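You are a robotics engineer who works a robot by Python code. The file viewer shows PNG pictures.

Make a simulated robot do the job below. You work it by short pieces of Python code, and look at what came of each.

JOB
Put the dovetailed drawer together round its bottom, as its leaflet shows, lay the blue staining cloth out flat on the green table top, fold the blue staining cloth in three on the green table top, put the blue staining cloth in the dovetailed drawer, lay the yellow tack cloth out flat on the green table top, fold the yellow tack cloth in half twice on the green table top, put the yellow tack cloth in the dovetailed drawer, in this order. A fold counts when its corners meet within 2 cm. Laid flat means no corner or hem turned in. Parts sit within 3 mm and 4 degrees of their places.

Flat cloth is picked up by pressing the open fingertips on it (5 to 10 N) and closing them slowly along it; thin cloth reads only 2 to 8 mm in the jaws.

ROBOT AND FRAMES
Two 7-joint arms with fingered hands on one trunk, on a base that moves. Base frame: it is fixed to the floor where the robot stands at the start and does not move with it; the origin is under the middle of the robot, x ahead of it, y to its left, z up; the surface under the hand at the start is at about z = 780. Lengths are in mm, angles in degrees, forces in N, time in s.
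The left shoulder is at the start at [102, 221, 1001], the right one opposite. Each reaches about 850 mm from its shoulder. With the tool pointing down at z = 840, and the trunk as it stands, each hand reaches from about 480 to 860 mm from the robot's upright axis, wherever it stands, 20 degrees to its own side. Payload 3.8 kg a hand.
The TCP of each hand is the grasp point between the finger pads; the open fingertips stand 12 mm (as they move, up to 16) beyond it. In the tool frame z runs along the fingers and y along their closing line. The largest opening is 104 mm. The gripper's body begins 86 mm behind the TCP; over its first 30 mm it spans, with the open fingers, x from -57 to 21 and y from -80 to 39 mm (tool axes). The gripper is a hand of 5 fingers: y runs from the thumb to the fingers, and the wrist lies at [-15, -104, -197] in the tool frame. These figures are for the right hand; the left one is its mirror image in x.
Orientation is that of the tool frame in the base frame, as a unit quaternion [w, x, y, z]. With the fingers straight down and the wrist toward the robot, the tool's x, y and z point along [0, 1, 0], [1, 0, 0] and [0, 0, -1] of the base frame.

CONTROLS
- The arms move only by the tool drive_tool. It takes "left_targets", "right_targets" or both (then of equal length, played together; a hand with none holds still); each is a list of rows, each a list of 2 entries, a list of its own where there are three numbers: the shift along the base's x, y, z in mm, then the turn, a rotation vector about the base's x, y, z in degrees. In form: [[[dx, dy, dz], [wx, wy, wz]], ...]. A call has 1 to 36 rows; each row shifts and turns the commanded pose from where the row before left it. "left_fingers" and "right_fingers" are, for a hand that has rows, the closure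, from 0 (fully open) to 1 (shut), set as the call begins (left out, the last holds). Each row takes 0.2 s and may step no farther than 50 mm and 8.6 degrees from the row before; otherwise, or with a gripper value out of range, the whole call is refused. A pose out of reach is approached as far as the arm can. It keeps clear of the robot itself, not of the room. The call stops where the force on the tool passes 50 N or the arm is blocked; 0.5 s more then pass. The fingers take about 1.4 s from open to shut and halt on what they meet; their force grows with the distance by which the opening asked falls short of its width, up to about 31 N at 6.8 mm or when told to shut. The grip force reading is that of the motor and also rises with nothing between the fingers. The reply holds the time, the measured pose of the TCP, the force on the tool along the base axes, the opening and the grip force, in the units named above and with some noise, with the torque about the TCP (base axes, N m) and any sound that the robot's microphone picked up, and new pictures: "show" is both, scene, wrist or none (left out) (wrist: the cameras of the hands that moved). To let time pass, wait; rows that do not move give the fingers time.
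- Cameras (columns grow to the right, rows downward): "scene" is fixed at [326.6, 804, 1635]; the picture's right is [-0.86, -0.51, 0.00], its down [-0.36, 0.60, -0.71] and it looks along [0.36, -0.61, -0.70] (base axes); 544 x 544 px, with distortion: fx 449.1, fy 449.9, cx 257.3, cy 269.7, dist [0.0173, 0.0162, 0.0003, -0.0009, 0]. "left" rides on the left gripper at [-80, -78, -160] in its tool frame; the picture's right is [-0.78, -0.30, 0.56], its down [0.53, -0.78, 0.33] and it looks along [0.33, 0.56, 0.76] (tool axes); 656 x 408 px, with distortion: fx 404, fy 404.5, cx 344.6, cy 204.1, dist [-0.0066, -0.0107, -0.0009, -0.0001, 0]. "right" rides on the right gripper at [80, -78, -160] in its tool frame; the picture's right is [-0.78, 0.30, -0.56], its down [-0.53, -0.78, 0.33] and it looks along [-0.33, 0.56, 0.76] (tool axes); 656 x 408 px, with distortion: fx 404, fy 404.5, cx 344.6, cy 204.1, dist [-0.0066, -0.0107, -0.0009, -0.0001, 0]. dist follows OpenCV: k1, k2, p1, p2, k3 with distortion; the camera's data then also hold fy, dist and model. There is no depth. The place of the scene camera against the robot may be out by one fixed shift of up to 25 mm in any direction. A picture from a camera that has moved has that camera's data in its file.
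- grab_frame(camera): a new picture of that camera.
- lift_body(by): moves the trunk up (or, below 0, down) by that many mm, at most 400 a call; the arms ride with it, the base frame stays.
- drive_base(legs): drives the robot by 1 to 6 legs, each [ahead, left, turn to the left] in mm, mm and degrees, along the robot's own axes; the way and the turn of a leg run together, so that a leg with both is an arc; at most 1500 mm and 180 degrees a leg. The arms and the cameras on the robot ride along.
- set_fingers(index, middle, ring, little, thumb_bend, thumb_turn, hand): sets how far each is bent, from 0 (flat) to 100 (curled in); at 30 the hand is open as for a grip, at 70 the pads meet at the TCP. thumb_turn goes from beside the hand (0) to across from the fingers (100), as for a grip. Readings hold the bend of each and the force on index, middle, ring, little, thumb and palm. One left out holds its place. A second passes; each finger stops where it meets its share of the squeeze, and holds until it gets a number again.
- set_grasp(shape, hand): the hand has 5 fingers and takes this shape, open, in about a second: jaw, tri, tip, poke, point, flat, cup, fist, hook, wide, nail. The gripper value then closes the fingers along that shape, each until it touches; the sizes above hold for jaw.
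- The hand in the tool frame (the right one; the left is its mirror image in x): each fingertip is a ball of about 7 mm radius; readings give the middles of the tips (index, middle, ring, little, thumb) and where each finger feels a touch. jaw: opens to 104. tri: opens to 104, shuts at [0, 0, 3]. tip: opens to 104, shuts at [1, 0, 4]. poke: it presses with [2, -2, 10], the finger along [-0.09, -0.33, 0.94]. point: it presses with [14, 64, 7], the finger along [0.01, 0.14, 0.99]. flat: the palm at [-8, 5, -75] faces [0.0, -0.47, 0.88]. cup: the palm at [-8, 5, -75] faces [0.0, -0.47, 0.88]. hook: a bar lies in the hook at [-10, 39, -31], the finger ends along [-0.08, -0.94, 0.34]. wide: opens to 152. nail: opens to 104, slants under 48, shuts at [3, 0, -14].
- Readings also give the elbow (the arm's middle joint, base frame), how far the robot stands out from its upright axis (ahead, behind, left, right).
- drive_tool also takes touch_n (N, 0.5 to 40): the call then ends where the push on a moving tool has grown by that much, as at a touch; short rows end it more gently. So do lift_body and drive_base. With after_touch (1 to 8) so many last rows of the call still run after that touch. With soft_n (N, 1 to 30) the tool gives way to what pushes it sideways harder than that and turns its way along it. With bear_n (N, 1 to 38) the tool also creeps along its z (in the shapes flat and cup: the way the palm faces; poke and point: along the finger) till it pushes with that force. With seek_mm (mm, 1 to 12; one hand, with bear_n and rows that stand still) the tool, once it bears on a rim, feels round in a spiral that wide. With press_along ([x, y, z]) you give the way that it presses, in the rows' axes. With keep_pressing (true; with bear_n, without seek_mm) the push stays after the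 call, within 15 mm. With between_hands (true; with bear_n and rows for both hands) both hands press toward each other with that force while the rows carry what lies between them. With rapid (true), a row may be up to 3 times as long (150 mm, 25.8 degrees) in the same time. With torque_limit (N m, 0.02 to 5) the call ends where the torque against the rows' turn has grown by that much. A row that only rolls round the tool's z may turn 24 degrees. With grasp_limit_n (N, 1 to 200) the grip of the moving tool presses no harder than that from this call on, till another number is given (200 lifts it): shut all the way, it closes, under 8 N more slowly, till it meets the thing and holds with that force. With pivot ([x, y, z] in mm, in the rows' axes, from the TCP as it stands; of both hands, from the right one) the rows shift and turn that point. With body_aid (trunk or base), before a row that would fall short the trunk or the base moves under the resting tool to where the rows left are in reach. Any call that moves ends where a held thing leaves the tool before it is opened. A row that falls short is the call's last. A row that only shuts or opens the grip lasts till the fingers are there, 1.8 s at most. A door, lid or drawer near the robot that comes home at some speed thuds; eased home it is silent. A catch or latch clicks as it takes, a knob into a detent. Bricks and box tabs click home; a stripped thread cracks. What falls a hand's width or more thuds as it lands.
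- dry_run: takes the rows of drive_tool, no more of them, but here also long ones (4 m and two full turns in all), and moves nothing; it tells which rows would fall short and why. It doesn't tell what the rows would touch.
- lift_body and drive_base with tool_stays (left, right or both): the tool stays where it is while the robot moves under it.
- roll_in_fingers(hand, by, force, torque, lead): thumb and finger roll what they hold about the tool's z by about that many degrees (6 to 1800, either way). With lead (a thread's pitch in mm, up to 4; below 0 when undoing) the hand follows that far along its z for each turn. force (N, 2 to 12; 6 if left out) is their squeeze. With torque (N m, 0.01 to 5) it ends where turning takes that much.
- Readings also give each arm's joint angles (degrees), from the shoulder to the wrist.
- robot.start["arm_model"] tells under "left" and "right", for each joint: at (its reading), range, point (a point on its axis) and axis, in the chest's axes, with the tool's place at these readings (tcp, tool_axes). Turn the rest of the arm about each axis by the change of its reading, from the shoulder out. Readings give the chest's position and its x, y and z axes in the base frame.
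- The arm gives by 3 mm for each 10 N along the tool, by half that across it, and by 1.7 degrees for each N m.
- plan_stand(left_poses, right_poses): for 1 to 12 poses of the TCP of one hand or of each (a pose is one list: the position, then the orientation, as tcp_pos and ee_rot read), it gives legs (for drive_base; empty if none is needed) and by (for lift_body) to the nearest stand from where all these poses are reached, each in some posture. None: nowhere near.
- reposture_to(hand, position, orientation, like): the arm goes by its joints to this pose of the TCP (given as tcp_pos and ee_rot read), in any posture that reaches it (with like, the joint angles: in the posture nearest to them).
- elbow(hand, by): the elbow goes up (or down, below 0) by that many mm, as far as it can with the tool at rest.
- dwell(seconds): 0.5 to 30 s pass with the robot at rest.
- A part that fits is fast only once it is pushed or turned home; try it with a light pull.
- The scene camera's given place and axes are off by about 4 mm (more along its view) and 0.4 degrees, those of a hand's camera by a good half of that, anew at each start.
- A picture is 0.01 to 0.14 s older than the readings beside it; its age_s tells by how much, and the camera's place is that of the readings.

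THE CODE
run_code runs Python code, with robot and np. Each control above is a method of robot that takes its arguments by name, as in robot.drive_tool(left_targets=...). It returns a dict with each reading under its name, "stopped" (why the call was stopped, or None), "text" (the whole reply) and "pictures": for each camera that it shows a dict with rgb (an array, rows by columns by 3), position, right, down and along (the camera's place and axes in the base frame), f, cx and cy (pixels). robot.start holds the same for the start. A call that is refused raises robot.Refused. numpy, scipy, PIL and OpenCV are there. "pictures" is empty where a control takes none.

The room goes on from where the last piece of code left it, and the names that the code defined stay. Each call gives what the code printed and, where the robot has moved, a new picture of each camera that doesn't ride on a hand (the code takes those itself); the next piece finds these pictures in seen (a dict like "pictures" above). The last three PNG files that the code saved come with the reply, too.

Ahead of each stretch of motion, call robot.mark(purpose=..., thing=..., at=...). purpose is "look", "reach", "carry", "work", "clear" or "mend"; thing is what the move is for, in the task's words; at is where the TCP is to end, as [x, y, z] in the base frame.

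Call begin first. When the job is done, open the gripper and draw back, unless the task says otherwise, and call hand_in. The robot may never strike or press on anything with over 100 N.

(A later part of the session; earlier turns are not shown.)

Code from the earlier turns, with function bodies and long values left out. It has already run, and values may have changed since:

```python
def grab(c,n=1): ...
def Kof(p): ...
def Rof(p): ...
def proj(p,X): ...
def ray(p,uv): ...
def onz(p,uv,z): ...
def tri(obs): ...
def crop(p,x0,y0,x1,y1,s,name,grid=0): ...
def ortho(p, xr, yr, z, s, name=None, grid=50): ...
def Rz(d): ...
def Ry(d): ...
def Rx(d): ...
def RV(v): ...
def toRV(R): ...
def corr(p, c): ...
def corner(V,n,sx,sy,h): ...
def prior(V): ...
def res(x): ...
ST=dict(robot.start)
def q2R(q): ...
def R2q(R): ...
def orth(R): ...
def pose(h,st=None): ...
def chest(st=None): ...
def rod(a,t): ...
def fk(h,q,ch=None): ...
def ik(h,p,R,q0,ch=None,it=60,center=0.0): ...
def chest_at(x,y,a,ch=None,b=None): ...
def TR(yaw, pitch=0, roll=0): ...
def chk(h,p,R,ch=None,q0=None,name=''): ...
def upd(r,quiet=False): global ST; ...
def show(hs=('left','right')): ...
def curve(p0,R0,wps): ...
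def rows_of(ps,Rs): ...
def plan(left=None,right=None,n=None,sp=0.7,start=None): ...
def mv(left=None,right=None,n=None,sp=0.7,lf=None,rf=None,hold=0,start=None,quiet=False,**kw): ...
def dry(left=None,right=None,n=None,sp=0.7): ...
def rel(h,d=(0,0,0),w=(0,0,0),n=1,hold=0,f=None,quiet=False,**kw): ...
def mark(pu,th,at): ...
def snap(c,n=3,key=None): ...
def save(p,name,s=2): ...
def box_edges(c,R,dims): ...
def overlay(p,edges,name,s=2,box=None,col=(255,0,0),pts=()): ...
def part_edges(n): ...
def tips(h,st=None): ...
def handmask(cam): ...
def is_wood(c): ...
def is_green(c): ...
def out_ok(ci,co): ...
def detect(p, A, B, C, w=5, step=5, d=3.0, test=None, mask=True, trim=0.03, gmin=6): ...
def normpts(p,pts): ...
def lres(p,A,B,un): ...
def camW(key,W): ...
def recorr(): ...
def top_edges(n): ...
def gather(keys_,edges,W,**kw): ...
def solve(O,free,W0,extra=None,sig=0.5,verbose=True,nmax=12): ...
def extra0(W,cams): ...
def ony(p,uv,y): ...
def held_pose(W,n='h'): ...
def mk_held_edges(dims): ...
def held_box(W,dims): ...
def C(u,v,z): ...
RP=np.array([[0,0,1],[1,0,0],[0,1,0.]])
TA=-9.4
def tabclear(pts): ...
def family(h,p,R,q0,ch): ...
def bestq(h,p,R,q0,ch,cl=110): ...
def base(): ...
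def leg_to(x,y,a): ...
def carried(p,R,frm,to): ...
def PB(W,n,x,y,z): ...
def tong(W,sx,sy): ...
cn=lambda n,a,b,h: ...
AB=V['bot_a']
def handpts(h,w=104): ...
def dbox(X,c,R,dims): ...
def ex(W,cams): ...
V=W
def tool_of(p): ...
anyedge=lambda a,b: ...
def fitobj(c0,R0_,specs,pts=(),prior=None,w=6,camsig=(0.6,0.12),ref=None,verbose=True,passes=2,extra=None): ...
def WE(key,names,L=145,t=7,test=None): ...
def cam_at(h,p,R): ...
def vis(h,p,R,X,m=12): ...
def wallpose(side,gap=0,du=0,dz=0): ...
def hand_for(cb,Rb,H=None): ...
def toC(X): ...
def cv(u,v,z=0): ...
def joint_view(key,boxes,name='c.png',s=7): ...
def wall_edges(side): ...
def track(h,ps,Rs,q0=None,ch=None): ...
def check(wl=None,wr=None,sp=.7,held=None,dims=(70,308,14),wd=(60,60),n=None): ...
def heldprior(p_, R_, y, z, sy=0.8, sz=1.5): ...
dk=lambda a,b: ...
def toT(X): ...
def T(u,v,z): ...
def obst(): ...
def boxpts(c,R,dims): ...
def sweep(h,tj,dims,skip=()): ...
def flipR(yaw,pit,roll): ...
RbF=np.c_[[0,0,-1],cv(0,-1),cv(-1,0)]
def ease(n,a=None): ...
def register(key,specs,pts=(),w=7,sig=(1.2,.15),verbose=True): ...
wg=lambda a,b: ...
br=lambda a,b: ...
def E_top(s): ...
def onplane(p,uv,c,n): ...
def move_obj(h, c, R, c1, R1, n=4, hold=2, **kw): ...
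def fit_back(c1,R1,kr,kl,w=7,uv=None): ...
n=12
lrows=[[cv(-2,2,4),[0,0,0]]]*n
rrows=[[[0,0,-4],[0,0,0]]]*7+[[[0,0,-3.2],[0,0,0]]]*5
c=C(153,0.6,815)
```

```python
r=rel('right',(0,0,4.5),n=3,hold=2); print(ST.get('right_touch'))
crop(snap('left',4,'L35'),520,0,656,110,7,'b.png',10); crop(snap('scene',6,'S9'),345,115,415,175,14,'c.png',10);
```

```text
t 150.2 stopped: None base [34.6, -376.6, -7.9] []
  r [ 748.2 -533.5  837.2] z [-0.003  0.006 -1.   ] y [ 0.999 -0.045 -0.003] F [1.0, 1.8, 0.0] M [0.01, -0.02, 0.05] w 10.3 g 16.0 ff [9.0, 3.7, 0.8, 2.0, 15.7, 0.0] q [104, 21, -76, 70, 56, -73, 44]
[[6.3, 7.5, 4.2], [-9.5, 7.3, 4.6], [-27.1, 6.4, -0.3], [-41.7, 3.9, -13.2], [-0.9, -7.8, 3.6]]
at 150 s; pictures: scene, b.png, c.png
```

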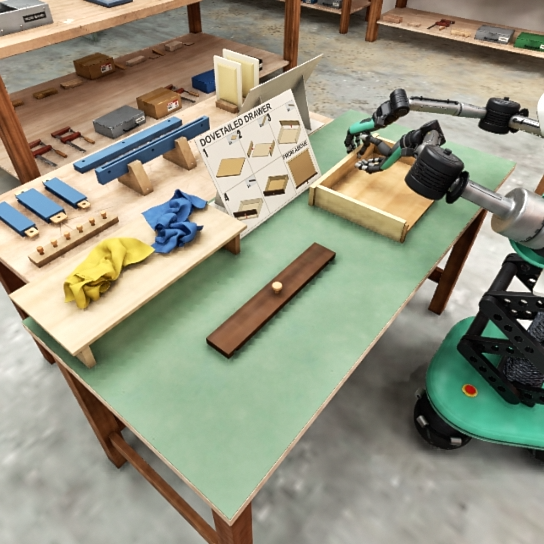

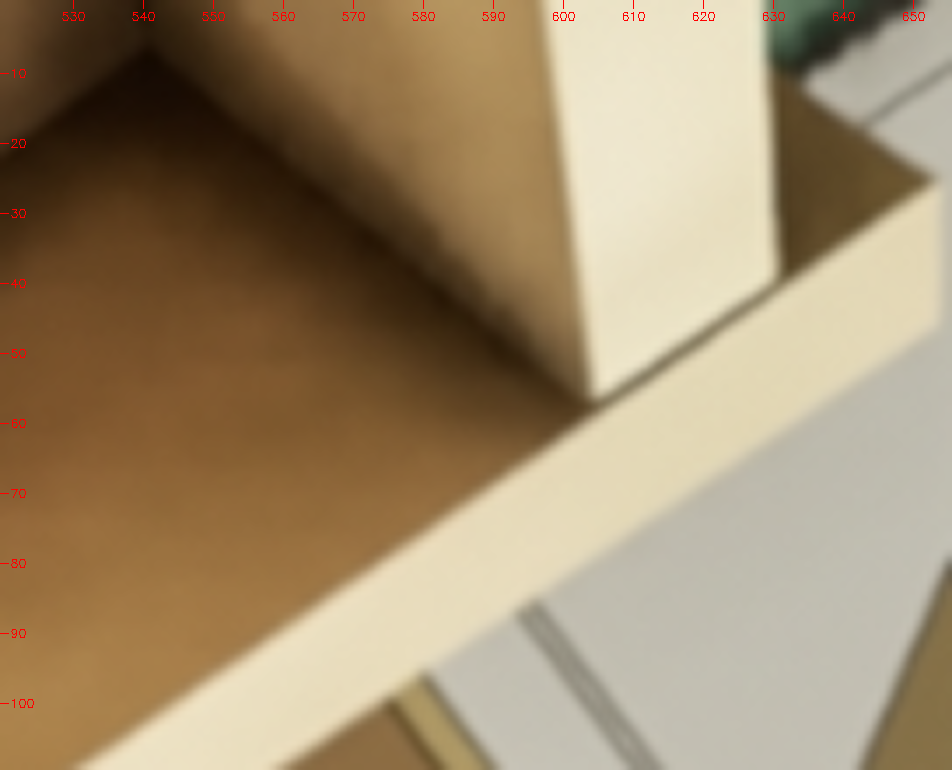

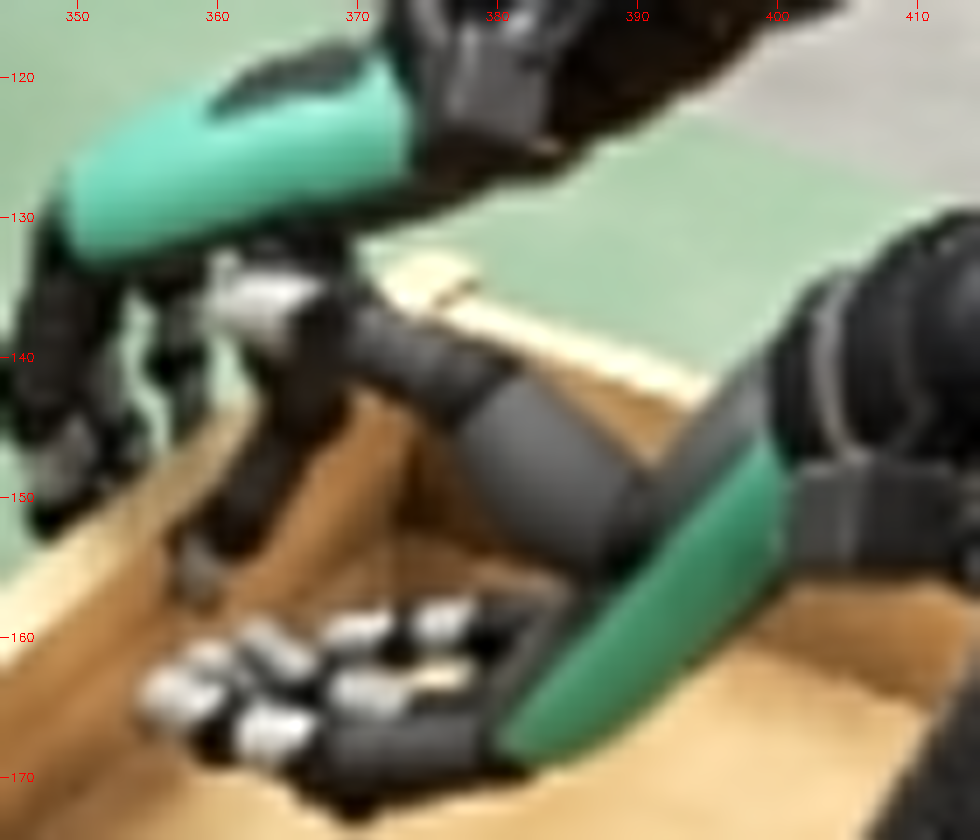

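```python
r=rel('right',(0,0,-10),n=4,hold=1)
mark('clear','drawer back',pose('right')[0]+[0,0,80])
r=rel('right',(0,0,4),n=1,f=0.55,grasp_limit_n=200)
pl,Rl=pose('left'); pr,Rr_=pose('right')
gf=np.array([V['front_x'],V['front_y'],796])+Rz(V['front_a'])@[0,-2,0]; Rgf=TR(V['front_a'])
wl=[(pl+cv(-25,70,25),flipR(AB,14,165)),(T(690,-90,960),flipR(TA,10,105)),(T(670,110,945),flipR(TA,5,45)),(gf+[0,0,75],Rgf)]
wr=[(pr+[0,0,5],Rr_),(pr+[0,0,70],Rr_),(C(70,-170,975),TR(AB,-5))]
tj=check(wl,wr,.85,wd=(80,50)); r=dry(wl,wr,sp=.85)
O=obst(); O['back']=(C(153,0,815),RbF,(70,422,14))
print({k:round(min(dbox(p_+handpts('left',80)@R_.T,*o).min() for p_,R_ in zip(*tj['left']))) for k,o in O.items()})
```

```text
t 151.3 stopped: None base [34.6, -376.7, -8.0] []
  r [ 749.4 -533.8  833.3] z [ 0.006  0.006 -1.   ] y [ 0.999 -0.045  0.006] F [-0.5, 0.1, 8.5] M [-0.01, 0.03, 0.02] w 10.7 g 15.8 ff [9.3, 3.9, 0.8, 2.2, 17.4, 0.0] q [104, 21, -76, 70, 56, -72, 44]
t 152.0 stopped: None base [34.6, -376.6, -7.9] []
  r [ 747.7 -534.1  831.7] z [ 0.     0.003 -1.   ] y [ 0.999 -0.045 -0.   ] F [0.6, -0.5, 0.9] M [-0.04, -0.01, 0.01] w 13.9 g 0.1 ff [0.3, 0.1, 0.1, 0.0, 0.3, 0.0] q [104, 22, -76, 71, 56, -72, 44]
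left rows 31 maxerr 0 min margin 22 elbow clear 237 end q [127.  83. -97.  71.  98. -64. -15.] [ 268.  102. 1013.]
right rows 31 maxerr 0 min margin 21 elbow clear 196 end q [114.  39. -66.  87.  69. -94.  43.] [ 325. -806. 1031.]
hand-hand [29, 35, 50, 75, 103, 114, 126, 134, 137, 140, 145, 152, 162, 178, 197, 221, 248, 278, 310, 338, 365, 394, 424, 455, 480, 499, 520, 544, 569, 590, 605, 612]
31 rows; every row is in reach
left fingertips at the last pose, as now bent (base frame): [[732.0, 112.0, 866.0], [735.0, 129.0, 866.0], [739.0, 145.0, 870.0], [741.0, 160.0, 884.0], [642.0, 133.0, 867.0]]
right fingertips at the last pose, as now bent (base frame): [[680.0, -629.0, 969.0], [678.0, -645.0, 969.0], [674.0, -662.0, 974.0], [675.0, -677.0, 985.0], [622.0, -626.0, 975.0]]
{'shelf': 121, 'wallL': 65, 'wallR': 163, 'front': 43, 'leaflet': 135, 'table': 73, 'back': 48}
at 153 s; pictures: scene
```

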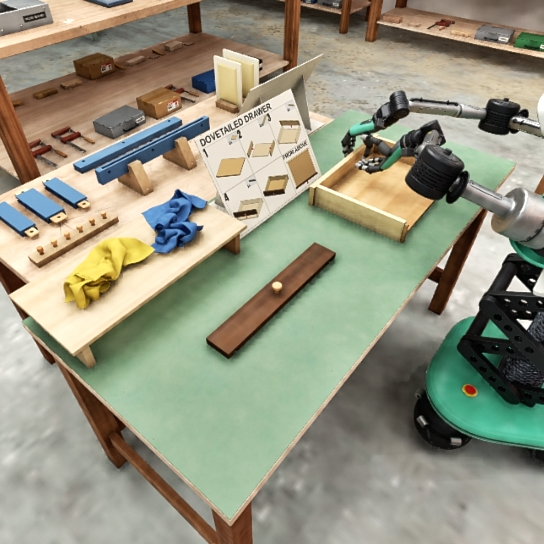

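```python
mark('reach','drawer front',gf)
r=mv(wl,wr,sp=.85,lf=0.2,hold=1)
overlay(snap('left',4,'L36'),part_edges('front'),'a.png',pts=tips('left'))
DE=part_edges('bot')+wall_edges('L')+wall_edges('R')+box_edges(C(152,0,815),RbF,(70,422,14))
overlay(snap('right',6,'R26'),DE,'b.png'); overlay(snap('scene',6,'S10'),DE,'c.png',8,(295,105,475,255))
W=solve(gather(['L36'],['front_near','front_far'],V,w=6),['front_x','front_a'],V,sig=1.); print(V['front_x'],V['front_a'])
```

```text
t 159.1 stopped: None base [34.6, -376.6, -7.9] []
  l [689.1 125.  871.3] z [ 0.006 -0.    -1.   ] y [ 0.986 -0.166  0.006] F [0.5, 0.1, 0.1] M [-0.04, -0.03, -0.01] w 83.0 g 0.1 ff [0.0, 0.0, 0.0, 0.1, 0.1, 0.1] q [116, 84, -87, 72, 97, -64, -15]
  r [ 650.4 -629.6  973.5] z [-0.083  0.013 -0.996] y [ 0.987 -0.138 -0.084] F [0.2, -0.1, -0.6] M [-0.01, 0.02, 0.01] w 46.4 g 0.1 ff [0.1, 0.0, 0.0, 0.0, 0.0, 0.0] q [113, 39, -66, 87, 68, -94, 43]
front_x=688.79±0.19 front_a=-9.25±0.13
L36:front_near n42 +0.1/0.1 | L36:front_far n65 -0.1/0.0
688.6825626094412 -9.334868498060505
at 159 s; pictures: scene, a.png, b.png, c.png
```

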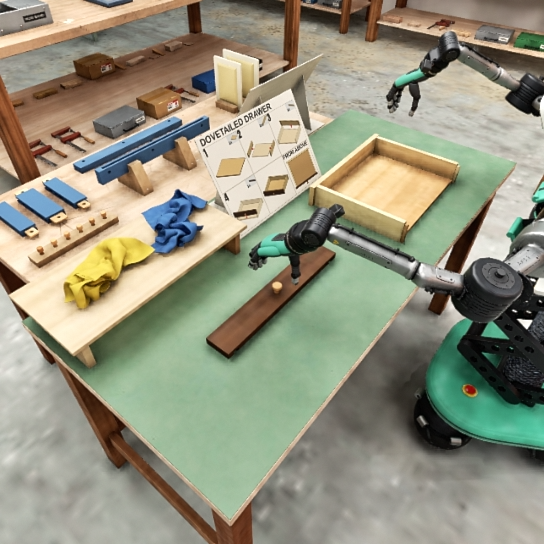

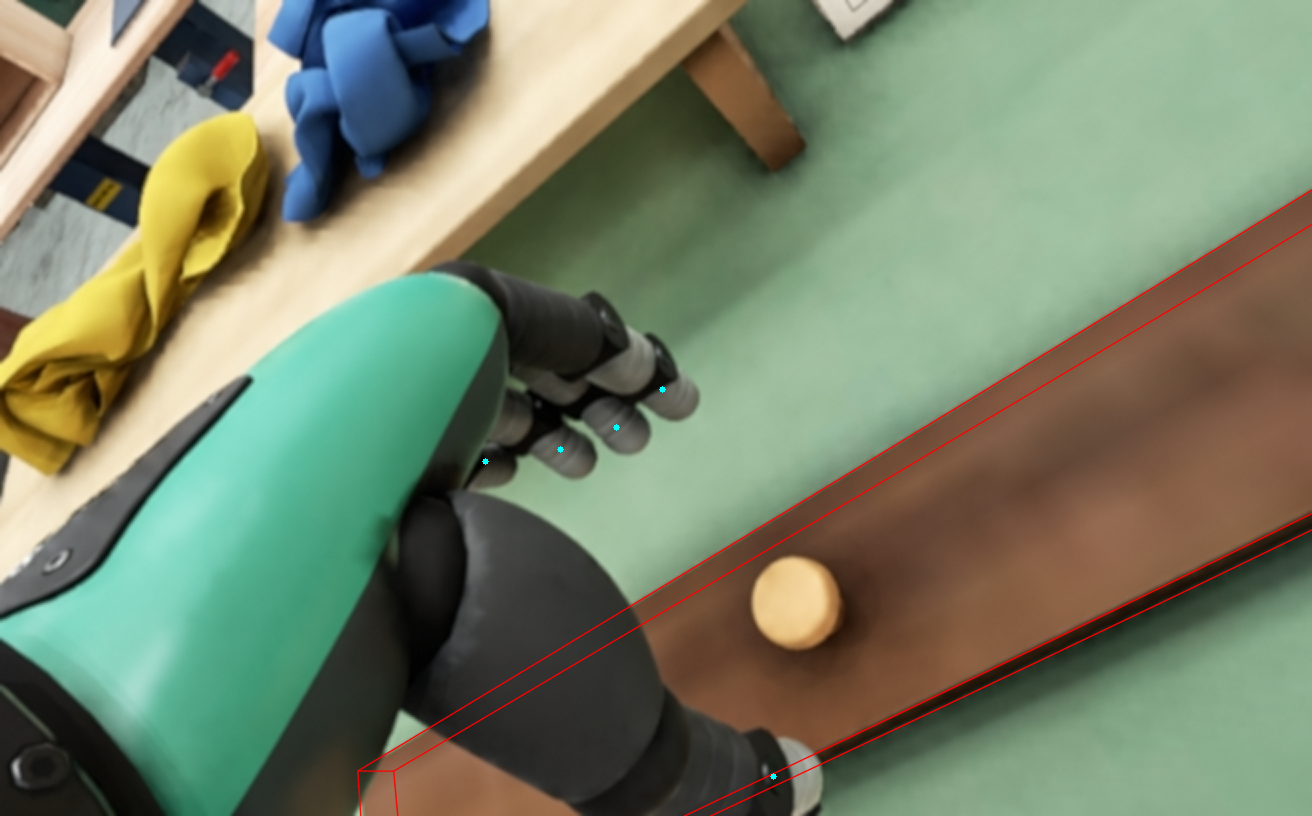

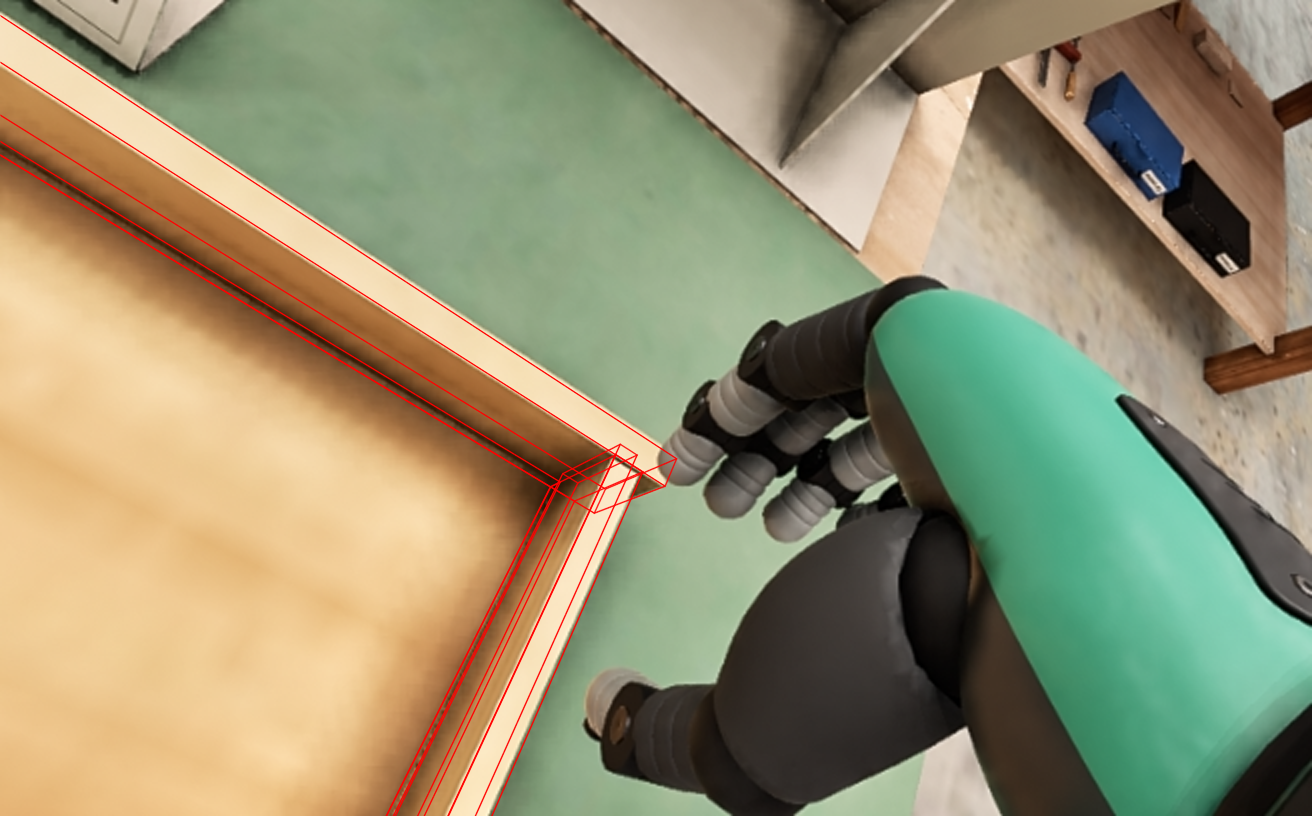

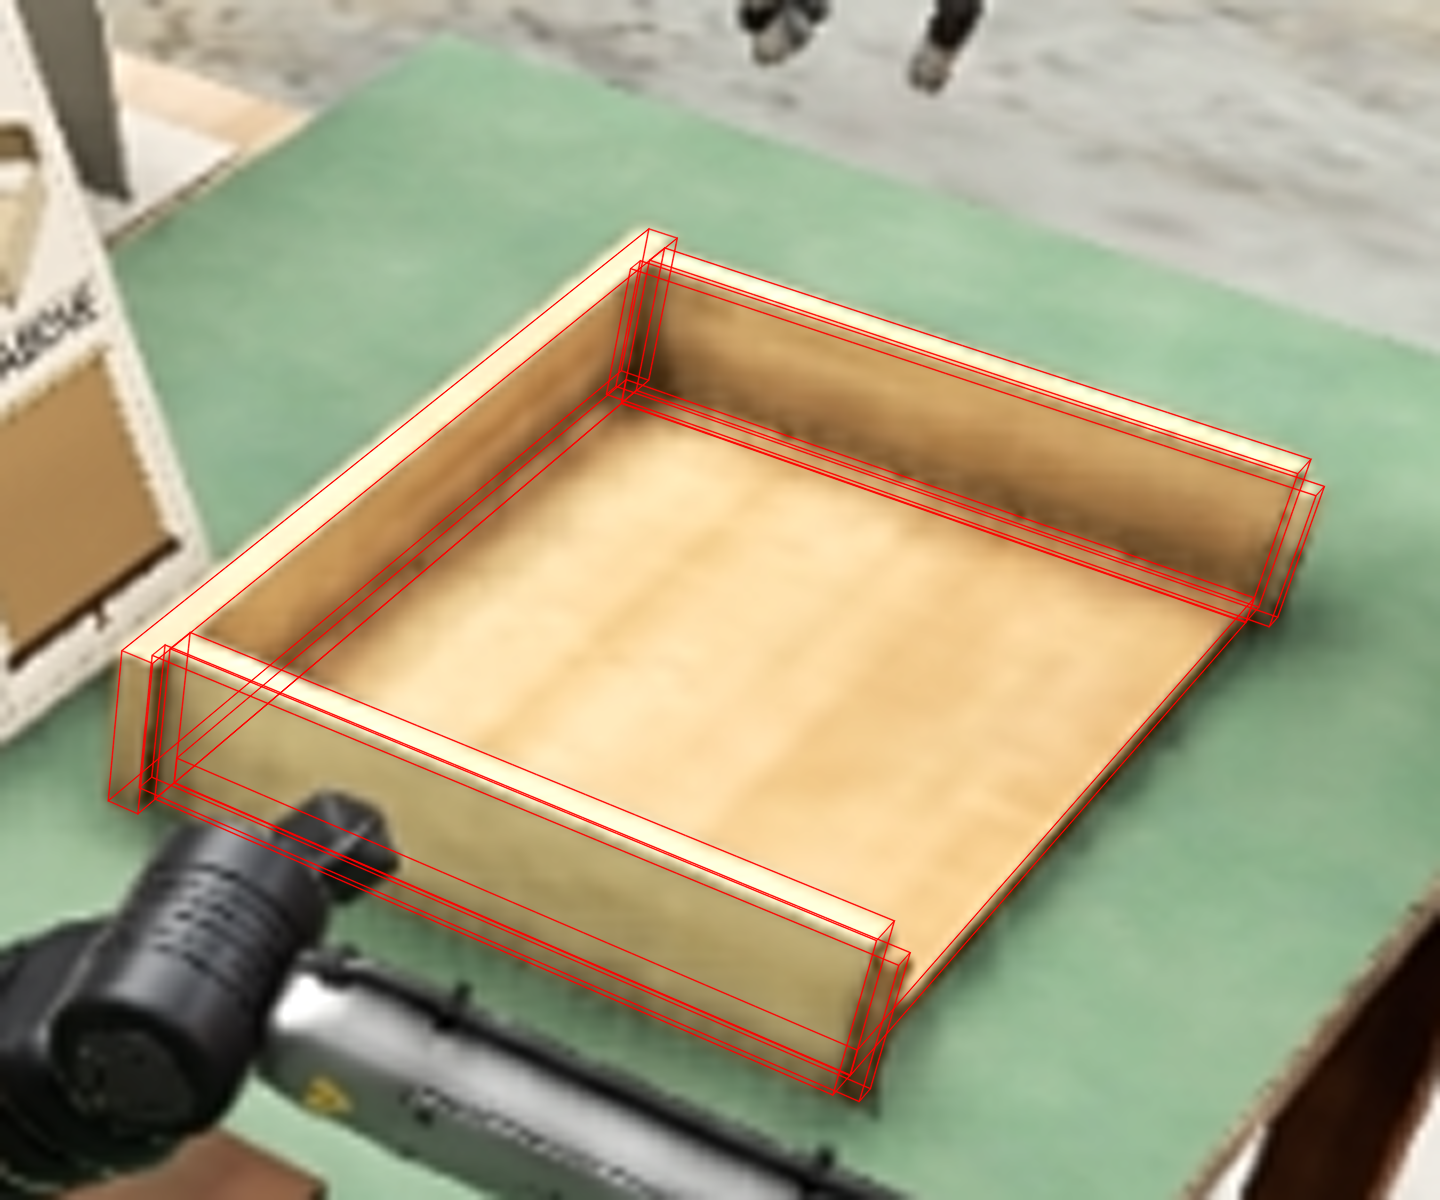

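```python
gf=np.array([V['front_x'],V['front_y'],794.5])+Rz(V['front_a'])@[0,-2,0]
mv(left=[(gf+[0,0,25],Rgf)],sp=.4,quiet=True); mv(left=[(gf,Rgf)],n=4,touch_n=3)
if pose('left')[0][2]<797:
    r=rel('left',n=1,hold=3,f=1.0); print(ST.get('left_touch'))
    pl,Rl=pose('left'); Rb=Rz(V['front_a'])@np.diag([-1,1,-1.]); cb=np.array([V['front_x'],V['front_y'],789.]); HELD=(Rl.T@(cb-pl),Rl.T@Rb); print(HELD[0])
    def frontR(th): return Rz(AB)@Ry(-th)@np.diag([-1,1,-1.])
    th=60; Rb1=frontR(th); c1=C(50,0,850+35*np.sin(np.radians(th))+9*np.cos(np.radians(th)))
    p1,R1=hand_for(c1+[0,0,18],Rb1)
    Rr1=Rb1@RP@RV([0,0,-4]); gr=c1+Rb1@[-22,-60,2]
    wl=[(pl+[0,0,50],Rl),(T(665,120,915),TR(TA,15)),(C(30,130,935),TR(AB,48)),(p1,R1)]
    wr=[(C(95,-130,975),TR(AB+3,-20)),(gr-Rr1[:,2]*62,Rr1)]
    tj=check(wl,wr,.6,'left',(70,434,18),wd=(70,50)); sweep('left',tj,(70,434,18),skip=('front',)); dry(wl+[(p1-[0,0,18],R1)],wr+[(gr,Rr1)])
```

```text
t 161.9 stopped: None base [34.6, -376.6, -7.9] []
  l [689.3 125.4 792.3] z [-0.003 -0.005 -1.   ] y [ 0.986 -0.168 -0.002] F [-0.7, 0.2, -1.2] M [0.04, 0.01, 0.01] w 83.0 g 0.1 ff [0.0, 0.0, 0.0, 0.0, 0.1, 0.0] q [107, 84, -90, 72, 101, -53, -18]
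t 163.8 stopped: None base [34.6, -376.6, -7.9] []
  l [689.5 126.2 793.7] z [-0.003 -0.005 -1.   ] y [ 0.986 -0.168 -0.002] F [1.6, -0.4, 0.0] M [0.0, 0.0, -0.02] w 68.8 g 10.3 ff [3.6, 2.5, 0.8, 0.0, 5.9, 0.0] q [107, 84, -90, 72, 101, -53, -18]
[[-6.4, 34.4, 3.8], [10.8, 34.3, 4.1], [28.0, 33.6, -0.4], None, [-0.3, -36.0, 4.0]]
[ 1.50214016 -1.06904006  4.69377232]
left rows 28 maxerr 0 min margin 7 elbow clear 134 end q [100.  31. -97. 119. -19. -90.  97.] [444. -87. 958.]
right rows 28 maxerr 0 min margin 12 elbow clear 241 end q [ 121.   -1.  -70.   24.   76. -102.   22.] [ 390. -616. 1075.]
hand-hand [632, 629, 625, 620, 614, 596, 570, 541, 514, 491, 469, 447, 426, 405, 386, 367, 345, 318, 291, 265, 241, 218, 198, 170, 138, 105, 80, 63, 55]
hand-board [563, 560, 555, 547, 533, 507, 475, 441, 409, 383, 359, 335, 311, 282, 252, 222, 192, 160, 129, 97, 66, 37, 22, 22, 23, 27, 30, 32, 34]
board low z [780, 788, 803, 823, 841, 858, 872, 883, 890, 892, 894, 895, 896, 897, 898, 899, 899, 899, 900, 900, 899, 899, 898, 894, 888, 881, 874, 870, 868]
shelf min 121 at 0 | wallL min 19 at 28 | wallR min 19 at 28 | leaflet min 181 at 0 | table min 0 at 0 | arm min 205 at 28 | other min 22 at 23 | 
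25 rows; every row is in reach
left fingertips at the last pose, as now bent (base frame): [[672.0, -471.0, 920.0], [674.0, -454.0, 920.0], [674.0, -437.0, 923.0], [666.0, -421.0, 927.0], [633.0, -459.0, 850.0]]
right fingertips at the last pose, as now bent (base frame): [[684.0, -518.0, 885.0], [682.0, -534.0, 885.0], [684.0, -551.0, 888.0], [690.0, -566.0, 897.0], [630.0, -520.0, 917.0]]
at 164 s; pictures: scene
```

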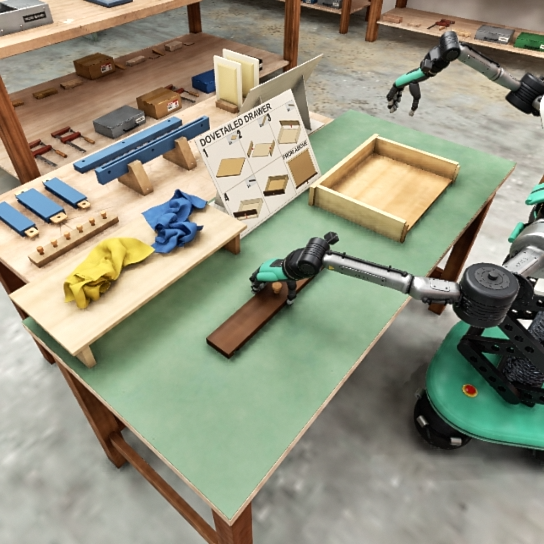

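```python
wl=[(pl+[0,0,50],Rl),(T(665,120,910),TR(TA,15)),(C(30,130,925),TR(AB,48)),(p1,R1)]
wr=[(C(135,-110,985),TR(AB+3,-12))]
tj=check(wl,wr,.6,'left',(70,434,18),wd=(70,50))
r=rel('left',n=1)
if ST['left_finger_force']>25:
    mark('carry','drawer front',p1)
    mv(wl,wr,sp=.6,hold=1); print(ST.get('left_touch'),ST['left_elbow'])
    pl,Rl=pose('left'); E=box_edges(pl+Rl@HELD[0],Rl@HELD[1],(70,434,18))+DE
    overlay(snap('left',4,'L37'),E,'a.png'); overlay(snap('right',4,'R27'),E,'b.png'); overlay(snap('scene',6,'S11'),E,'c.png',8,(295,105,475,255))
```

```text
left rows 28 maxerr 0 min margin 7 elbow clear 134 end q [100.  31. -97. 119. -19. -90.  96.] [443. -87. 958.]
right rows 28 maxerr 0 min margin 21 elbow clear 241 end q [120.  15. -69.  49.  69. -93.  28.] [ 379. -697. 1066.]
hand-hand [632, 629, 624, 618, 610, 591, 565, 535, 507, 485, 463, 442, 421, 400, 381, 363, 346, 326, 302, 278, 257, 237, 219, 206, 180, 155, 136, 124, 118]
hand-board [563, 560, 554, 546, 530, 505, 473, 439, 407, 383, 360, 337, 314, 286, 258, 229, 201, 173, 146, 119, 94, 72, 56, 53, 56, 60, 63, 66, 67]
board low z [780, 788, 803, 823, 841, 856, 869, 879, 885, 887, 888, 888, 889, 889, 890, 890, 890, 890, 890, 890, 890, 889, 888, 886, 882, 877, 872, 869, 868]
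t 164.5 stopped: None base [34.6, -376.6, -7.9] []
  l [689.5 126.2 793.4] z [-0.002 -0.004 -1.   ] y [ 0.986 -0.168 -0.001] F [0.9, -0.7, 0.7] M [0.03, 0.01, -0.05] w 64.3 g 15.6 ff [7.8, 4.7, 1.4, 0.0, 12.9, 0.0] q [107, 84, -90, 72, 101, -53, -18]
at 164 s; pictures: scene
```

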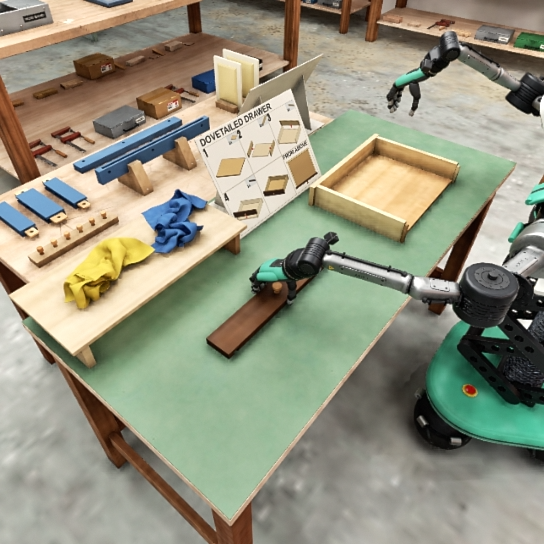

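```python
r=rel('left',n=1,hold=1,f=1.0,grasp_limit_n=200)
if ST['left_finger_force']>25:
    mark('carry','drawer front',p1)
    mv(wl,wr,sp=.6,hold=1); print(ST.get('left_touch'),ST['left_elbow'])
    pl,Rl=pose('left'); E=box_edges(pl+Rl@HELD[0],Rl@HELD[1],(70,434,18))+DE
    overlay(snap('left',4,'L37'),E,'a.png'); overlay(snap('right',4,'R27'),E,'b.png'); overlay(snap('scene',6,'S11'),E,'c.png',8,(295,105,475,255))
```

```text
t 165.4 stopped: None base [34.6, -376.6, -7.9] []
  l [689.6 126.2 793.4] z [-0.003 -0.005 -1.   ] y [ 0.986 -0.168 -0.002] F [0.2, -1.3, -0.1] M [-0.02, 0.03, -0.09] w 63.3 g 22.7 ff [11.3, 6.2, 2.1, 0.1, 18.9, 0.0] q [107, 84, -90, 72, 101, -53, -18]
at 165 s; pictures: scene
```

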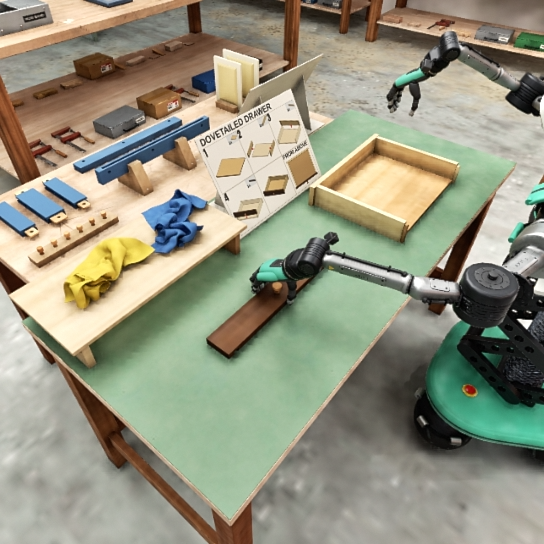

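```python
mark('carry','drawer front',p1)
mv(wl,wr,sp=.6,hold=1); print(ST.get('left_touch'),ST['left_elbow'])
pl,Rl=pose('left'); E=box_edges(pl+Rl@HELD[0],Rl@HELD[1],(70,434,18))+DE
overlay(snap('left',4,'L37'),E,'a.png'); overlay(snap('right',4,'R27'),E,'b.png'); overlay(snap('scene',6,'S11'),E,'c.png',8,(295,105,475,255));
```

```text
t 171.7 stopped: None base [34.6, -376.6, -7.9] []
  l [ 650.2 -461.   906.1] z [ 0.856 -0.121 -0.502] y [ 0.497 -0.069  0.865] F [-0.3, 0.8, -4.1] M [0.01, 0.03, -0.01] w 56.7 g 31.1 ff [14.4, 8.4, 4.0, 0.0, 30.0, 0.0] q [101, 30, -98, 118, -18, -91, 97]
  r [ 724.5 -579.6  984.5] z [-0.207  0.01  -0.978] y [ 0.975 -0.086 -0.207] F [0.7, -0.1, 0.7] M [0.01, -0.01, 0.01] w 46.4 g 0.0 ff [0.0, 0.1, 0.0, 0.0, 0.0, 0.0] q [120, 14, -68, 48, 68, -93, 28]
[[-6.8, 33.0, 3.9], [10.5, 32.6, 4.7], [26.9, 33.8, -0.5], None, [1.0, -36.7, 2.9]] [445.8, -90.8, 961.2]
at 172 s; pictures: scene, a.png, b.png, c.png
```

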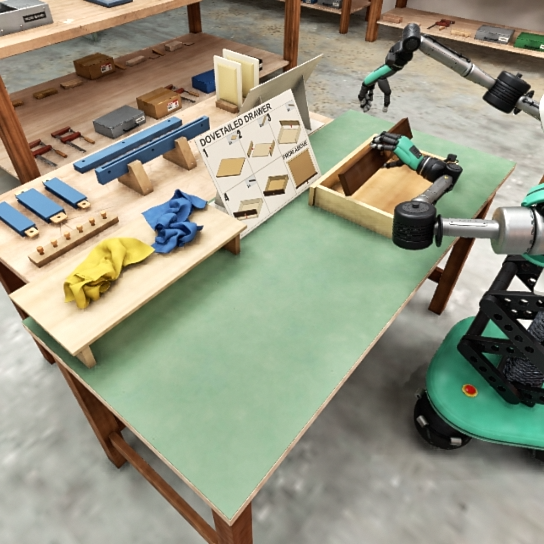

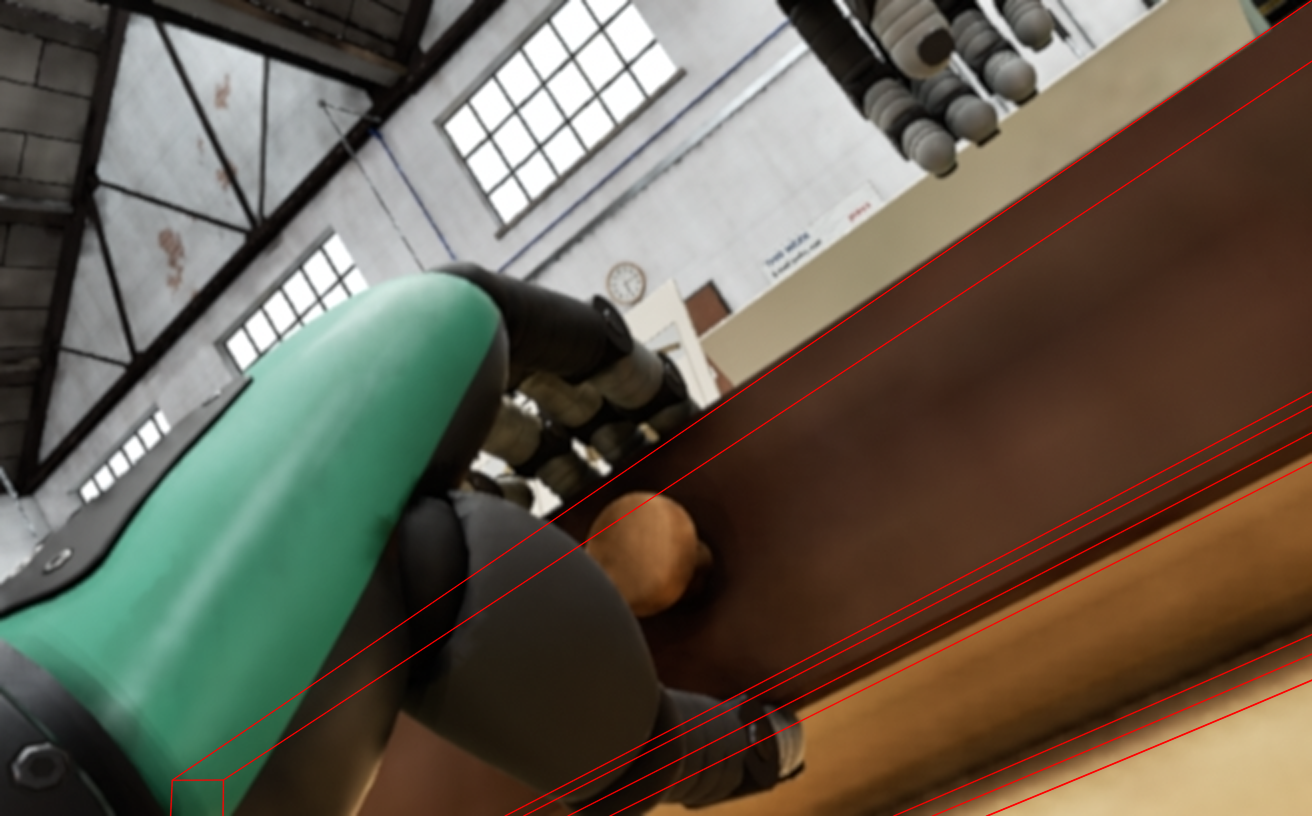

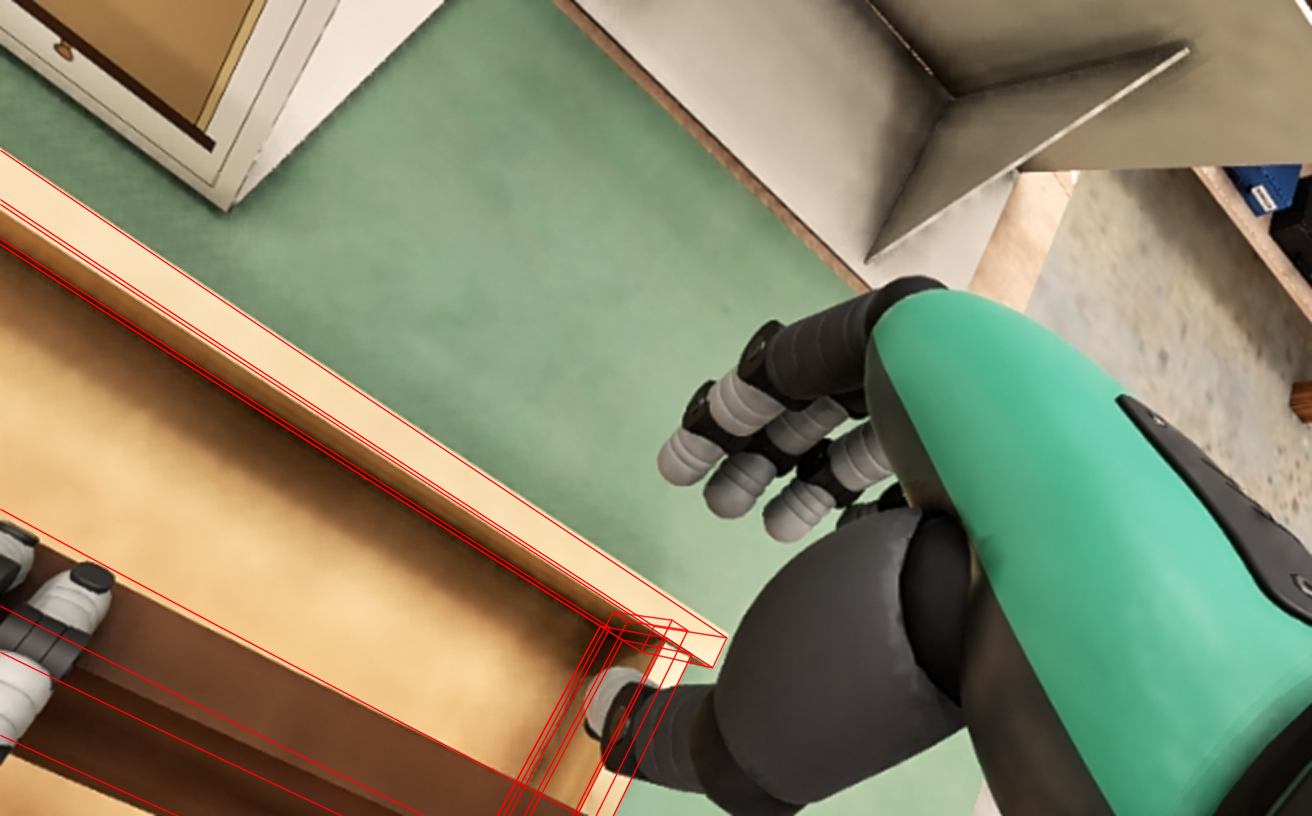

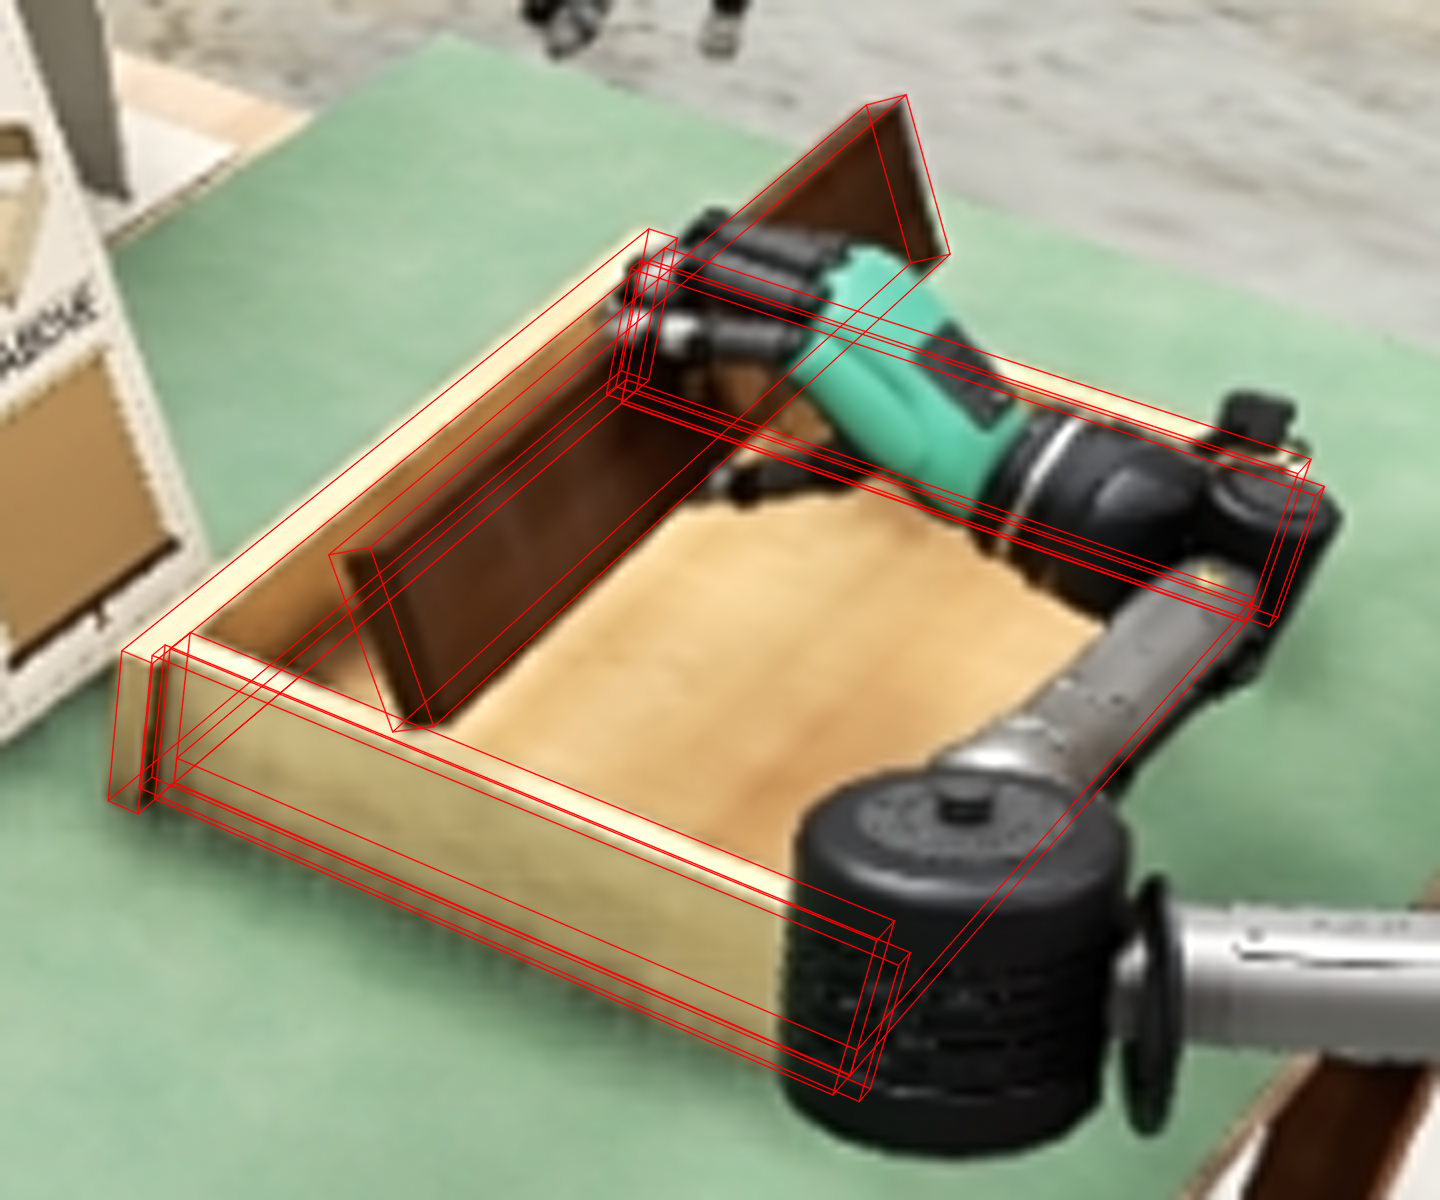

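```python
r=rel('left',(0,0,-21),n=7,touch_n=4)
pl,Rl=pose('left'); c=pl+Rl@HELD[0]+cv(-1.5,0,0); R=Rl@HELD[1]; print(toC(c))
Rr1=R@RP@RV([0,0,-4]); gr=c+R@[-22,-60,2]
wr=[(gr-Rr1[:,2]*50+R[:,1]*-8,Rr1),(gr,Rr1)]
tj=check(None,wr,.4,'left',(70,434,18),wd=(70,50)); r=dry(right=wr,sp=.4)
if 'every row' in r['text']:
    mark('reach','drawer front',gr)
    mv(right=wr,sp=.4,rf=0.5,hold=1)
    E=box_edges(c,R,(70,434,18)); overlay(snap('left',4,'L38'),E,'a.png',pts=tips('right')); overlay(snap('right',4,'R28'),E,'b.png')
```

```text
t 173.9 stopped: stopped in row 7 (left hand): the force on the tool changed by as much as was asked; the commanded pose now lies on the row's line, as far along as the tool got base [34.6, -376.6, -7.9] []
  l [ 650.8 -462.   888.6] z [ 0.857 -0.123 -0.5  ] y [ 0.496 -0.069  0.866] F [-1.0, -0.2, -1.3] M [0.05, 0.04, -0.03] w 55.8 g 31.1 ff [15.1, 9.1, 3.8, 0.0, 29.1, 0.0] q [100, 30, -100, 117, -21, -90, 99]
[[ 49.39281484  -1.19501011 885.32292248]]
right rows 10 maxerr 0 min margin 11 elbow clear 232 end q [ 110.   13.  -67.   57.   75. -103.   37.] [ 389. -692. 1021.]
hand-hand [122, 118, 109, 97, 85, 74, 65, 57, 54, 57, 58]
hand-board [81, 80, 76, 70, 62, 53, 44, 33, 23, 23, 22]
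board low z [850, 850, 850, 850, 850, 850, 850, 850, 850, 850, 850]
10 rows; every row is in reach
right fingertips at the last pose, as now bent (base frame): [[683.0, -519.0, 886.0], [681.0, -535.0, 886.0], [682.0, -552.0, 889.0], [689.0, -567.0, 898.0], [628.0, -521.0, 919.0]]
t 176.6 stopped: None base [34.6, -376.6, -7.9] []
  r [ 657.2 -522.1  904.7] z [-0.491  0.064 -0.869] y [ 0.868 -0.049 -0.495] F [0.7, -1.1, 0.6] M [0.01, 0.01, 0.04] w 51.1 g 0.1 ff [0.0, 0.1, 0.0, 0.0, 0.0, 0.0] q [110, 13, -66, 57, 73, -104, 37]
at 177 s; pictures: scene, a.png, b.png
```

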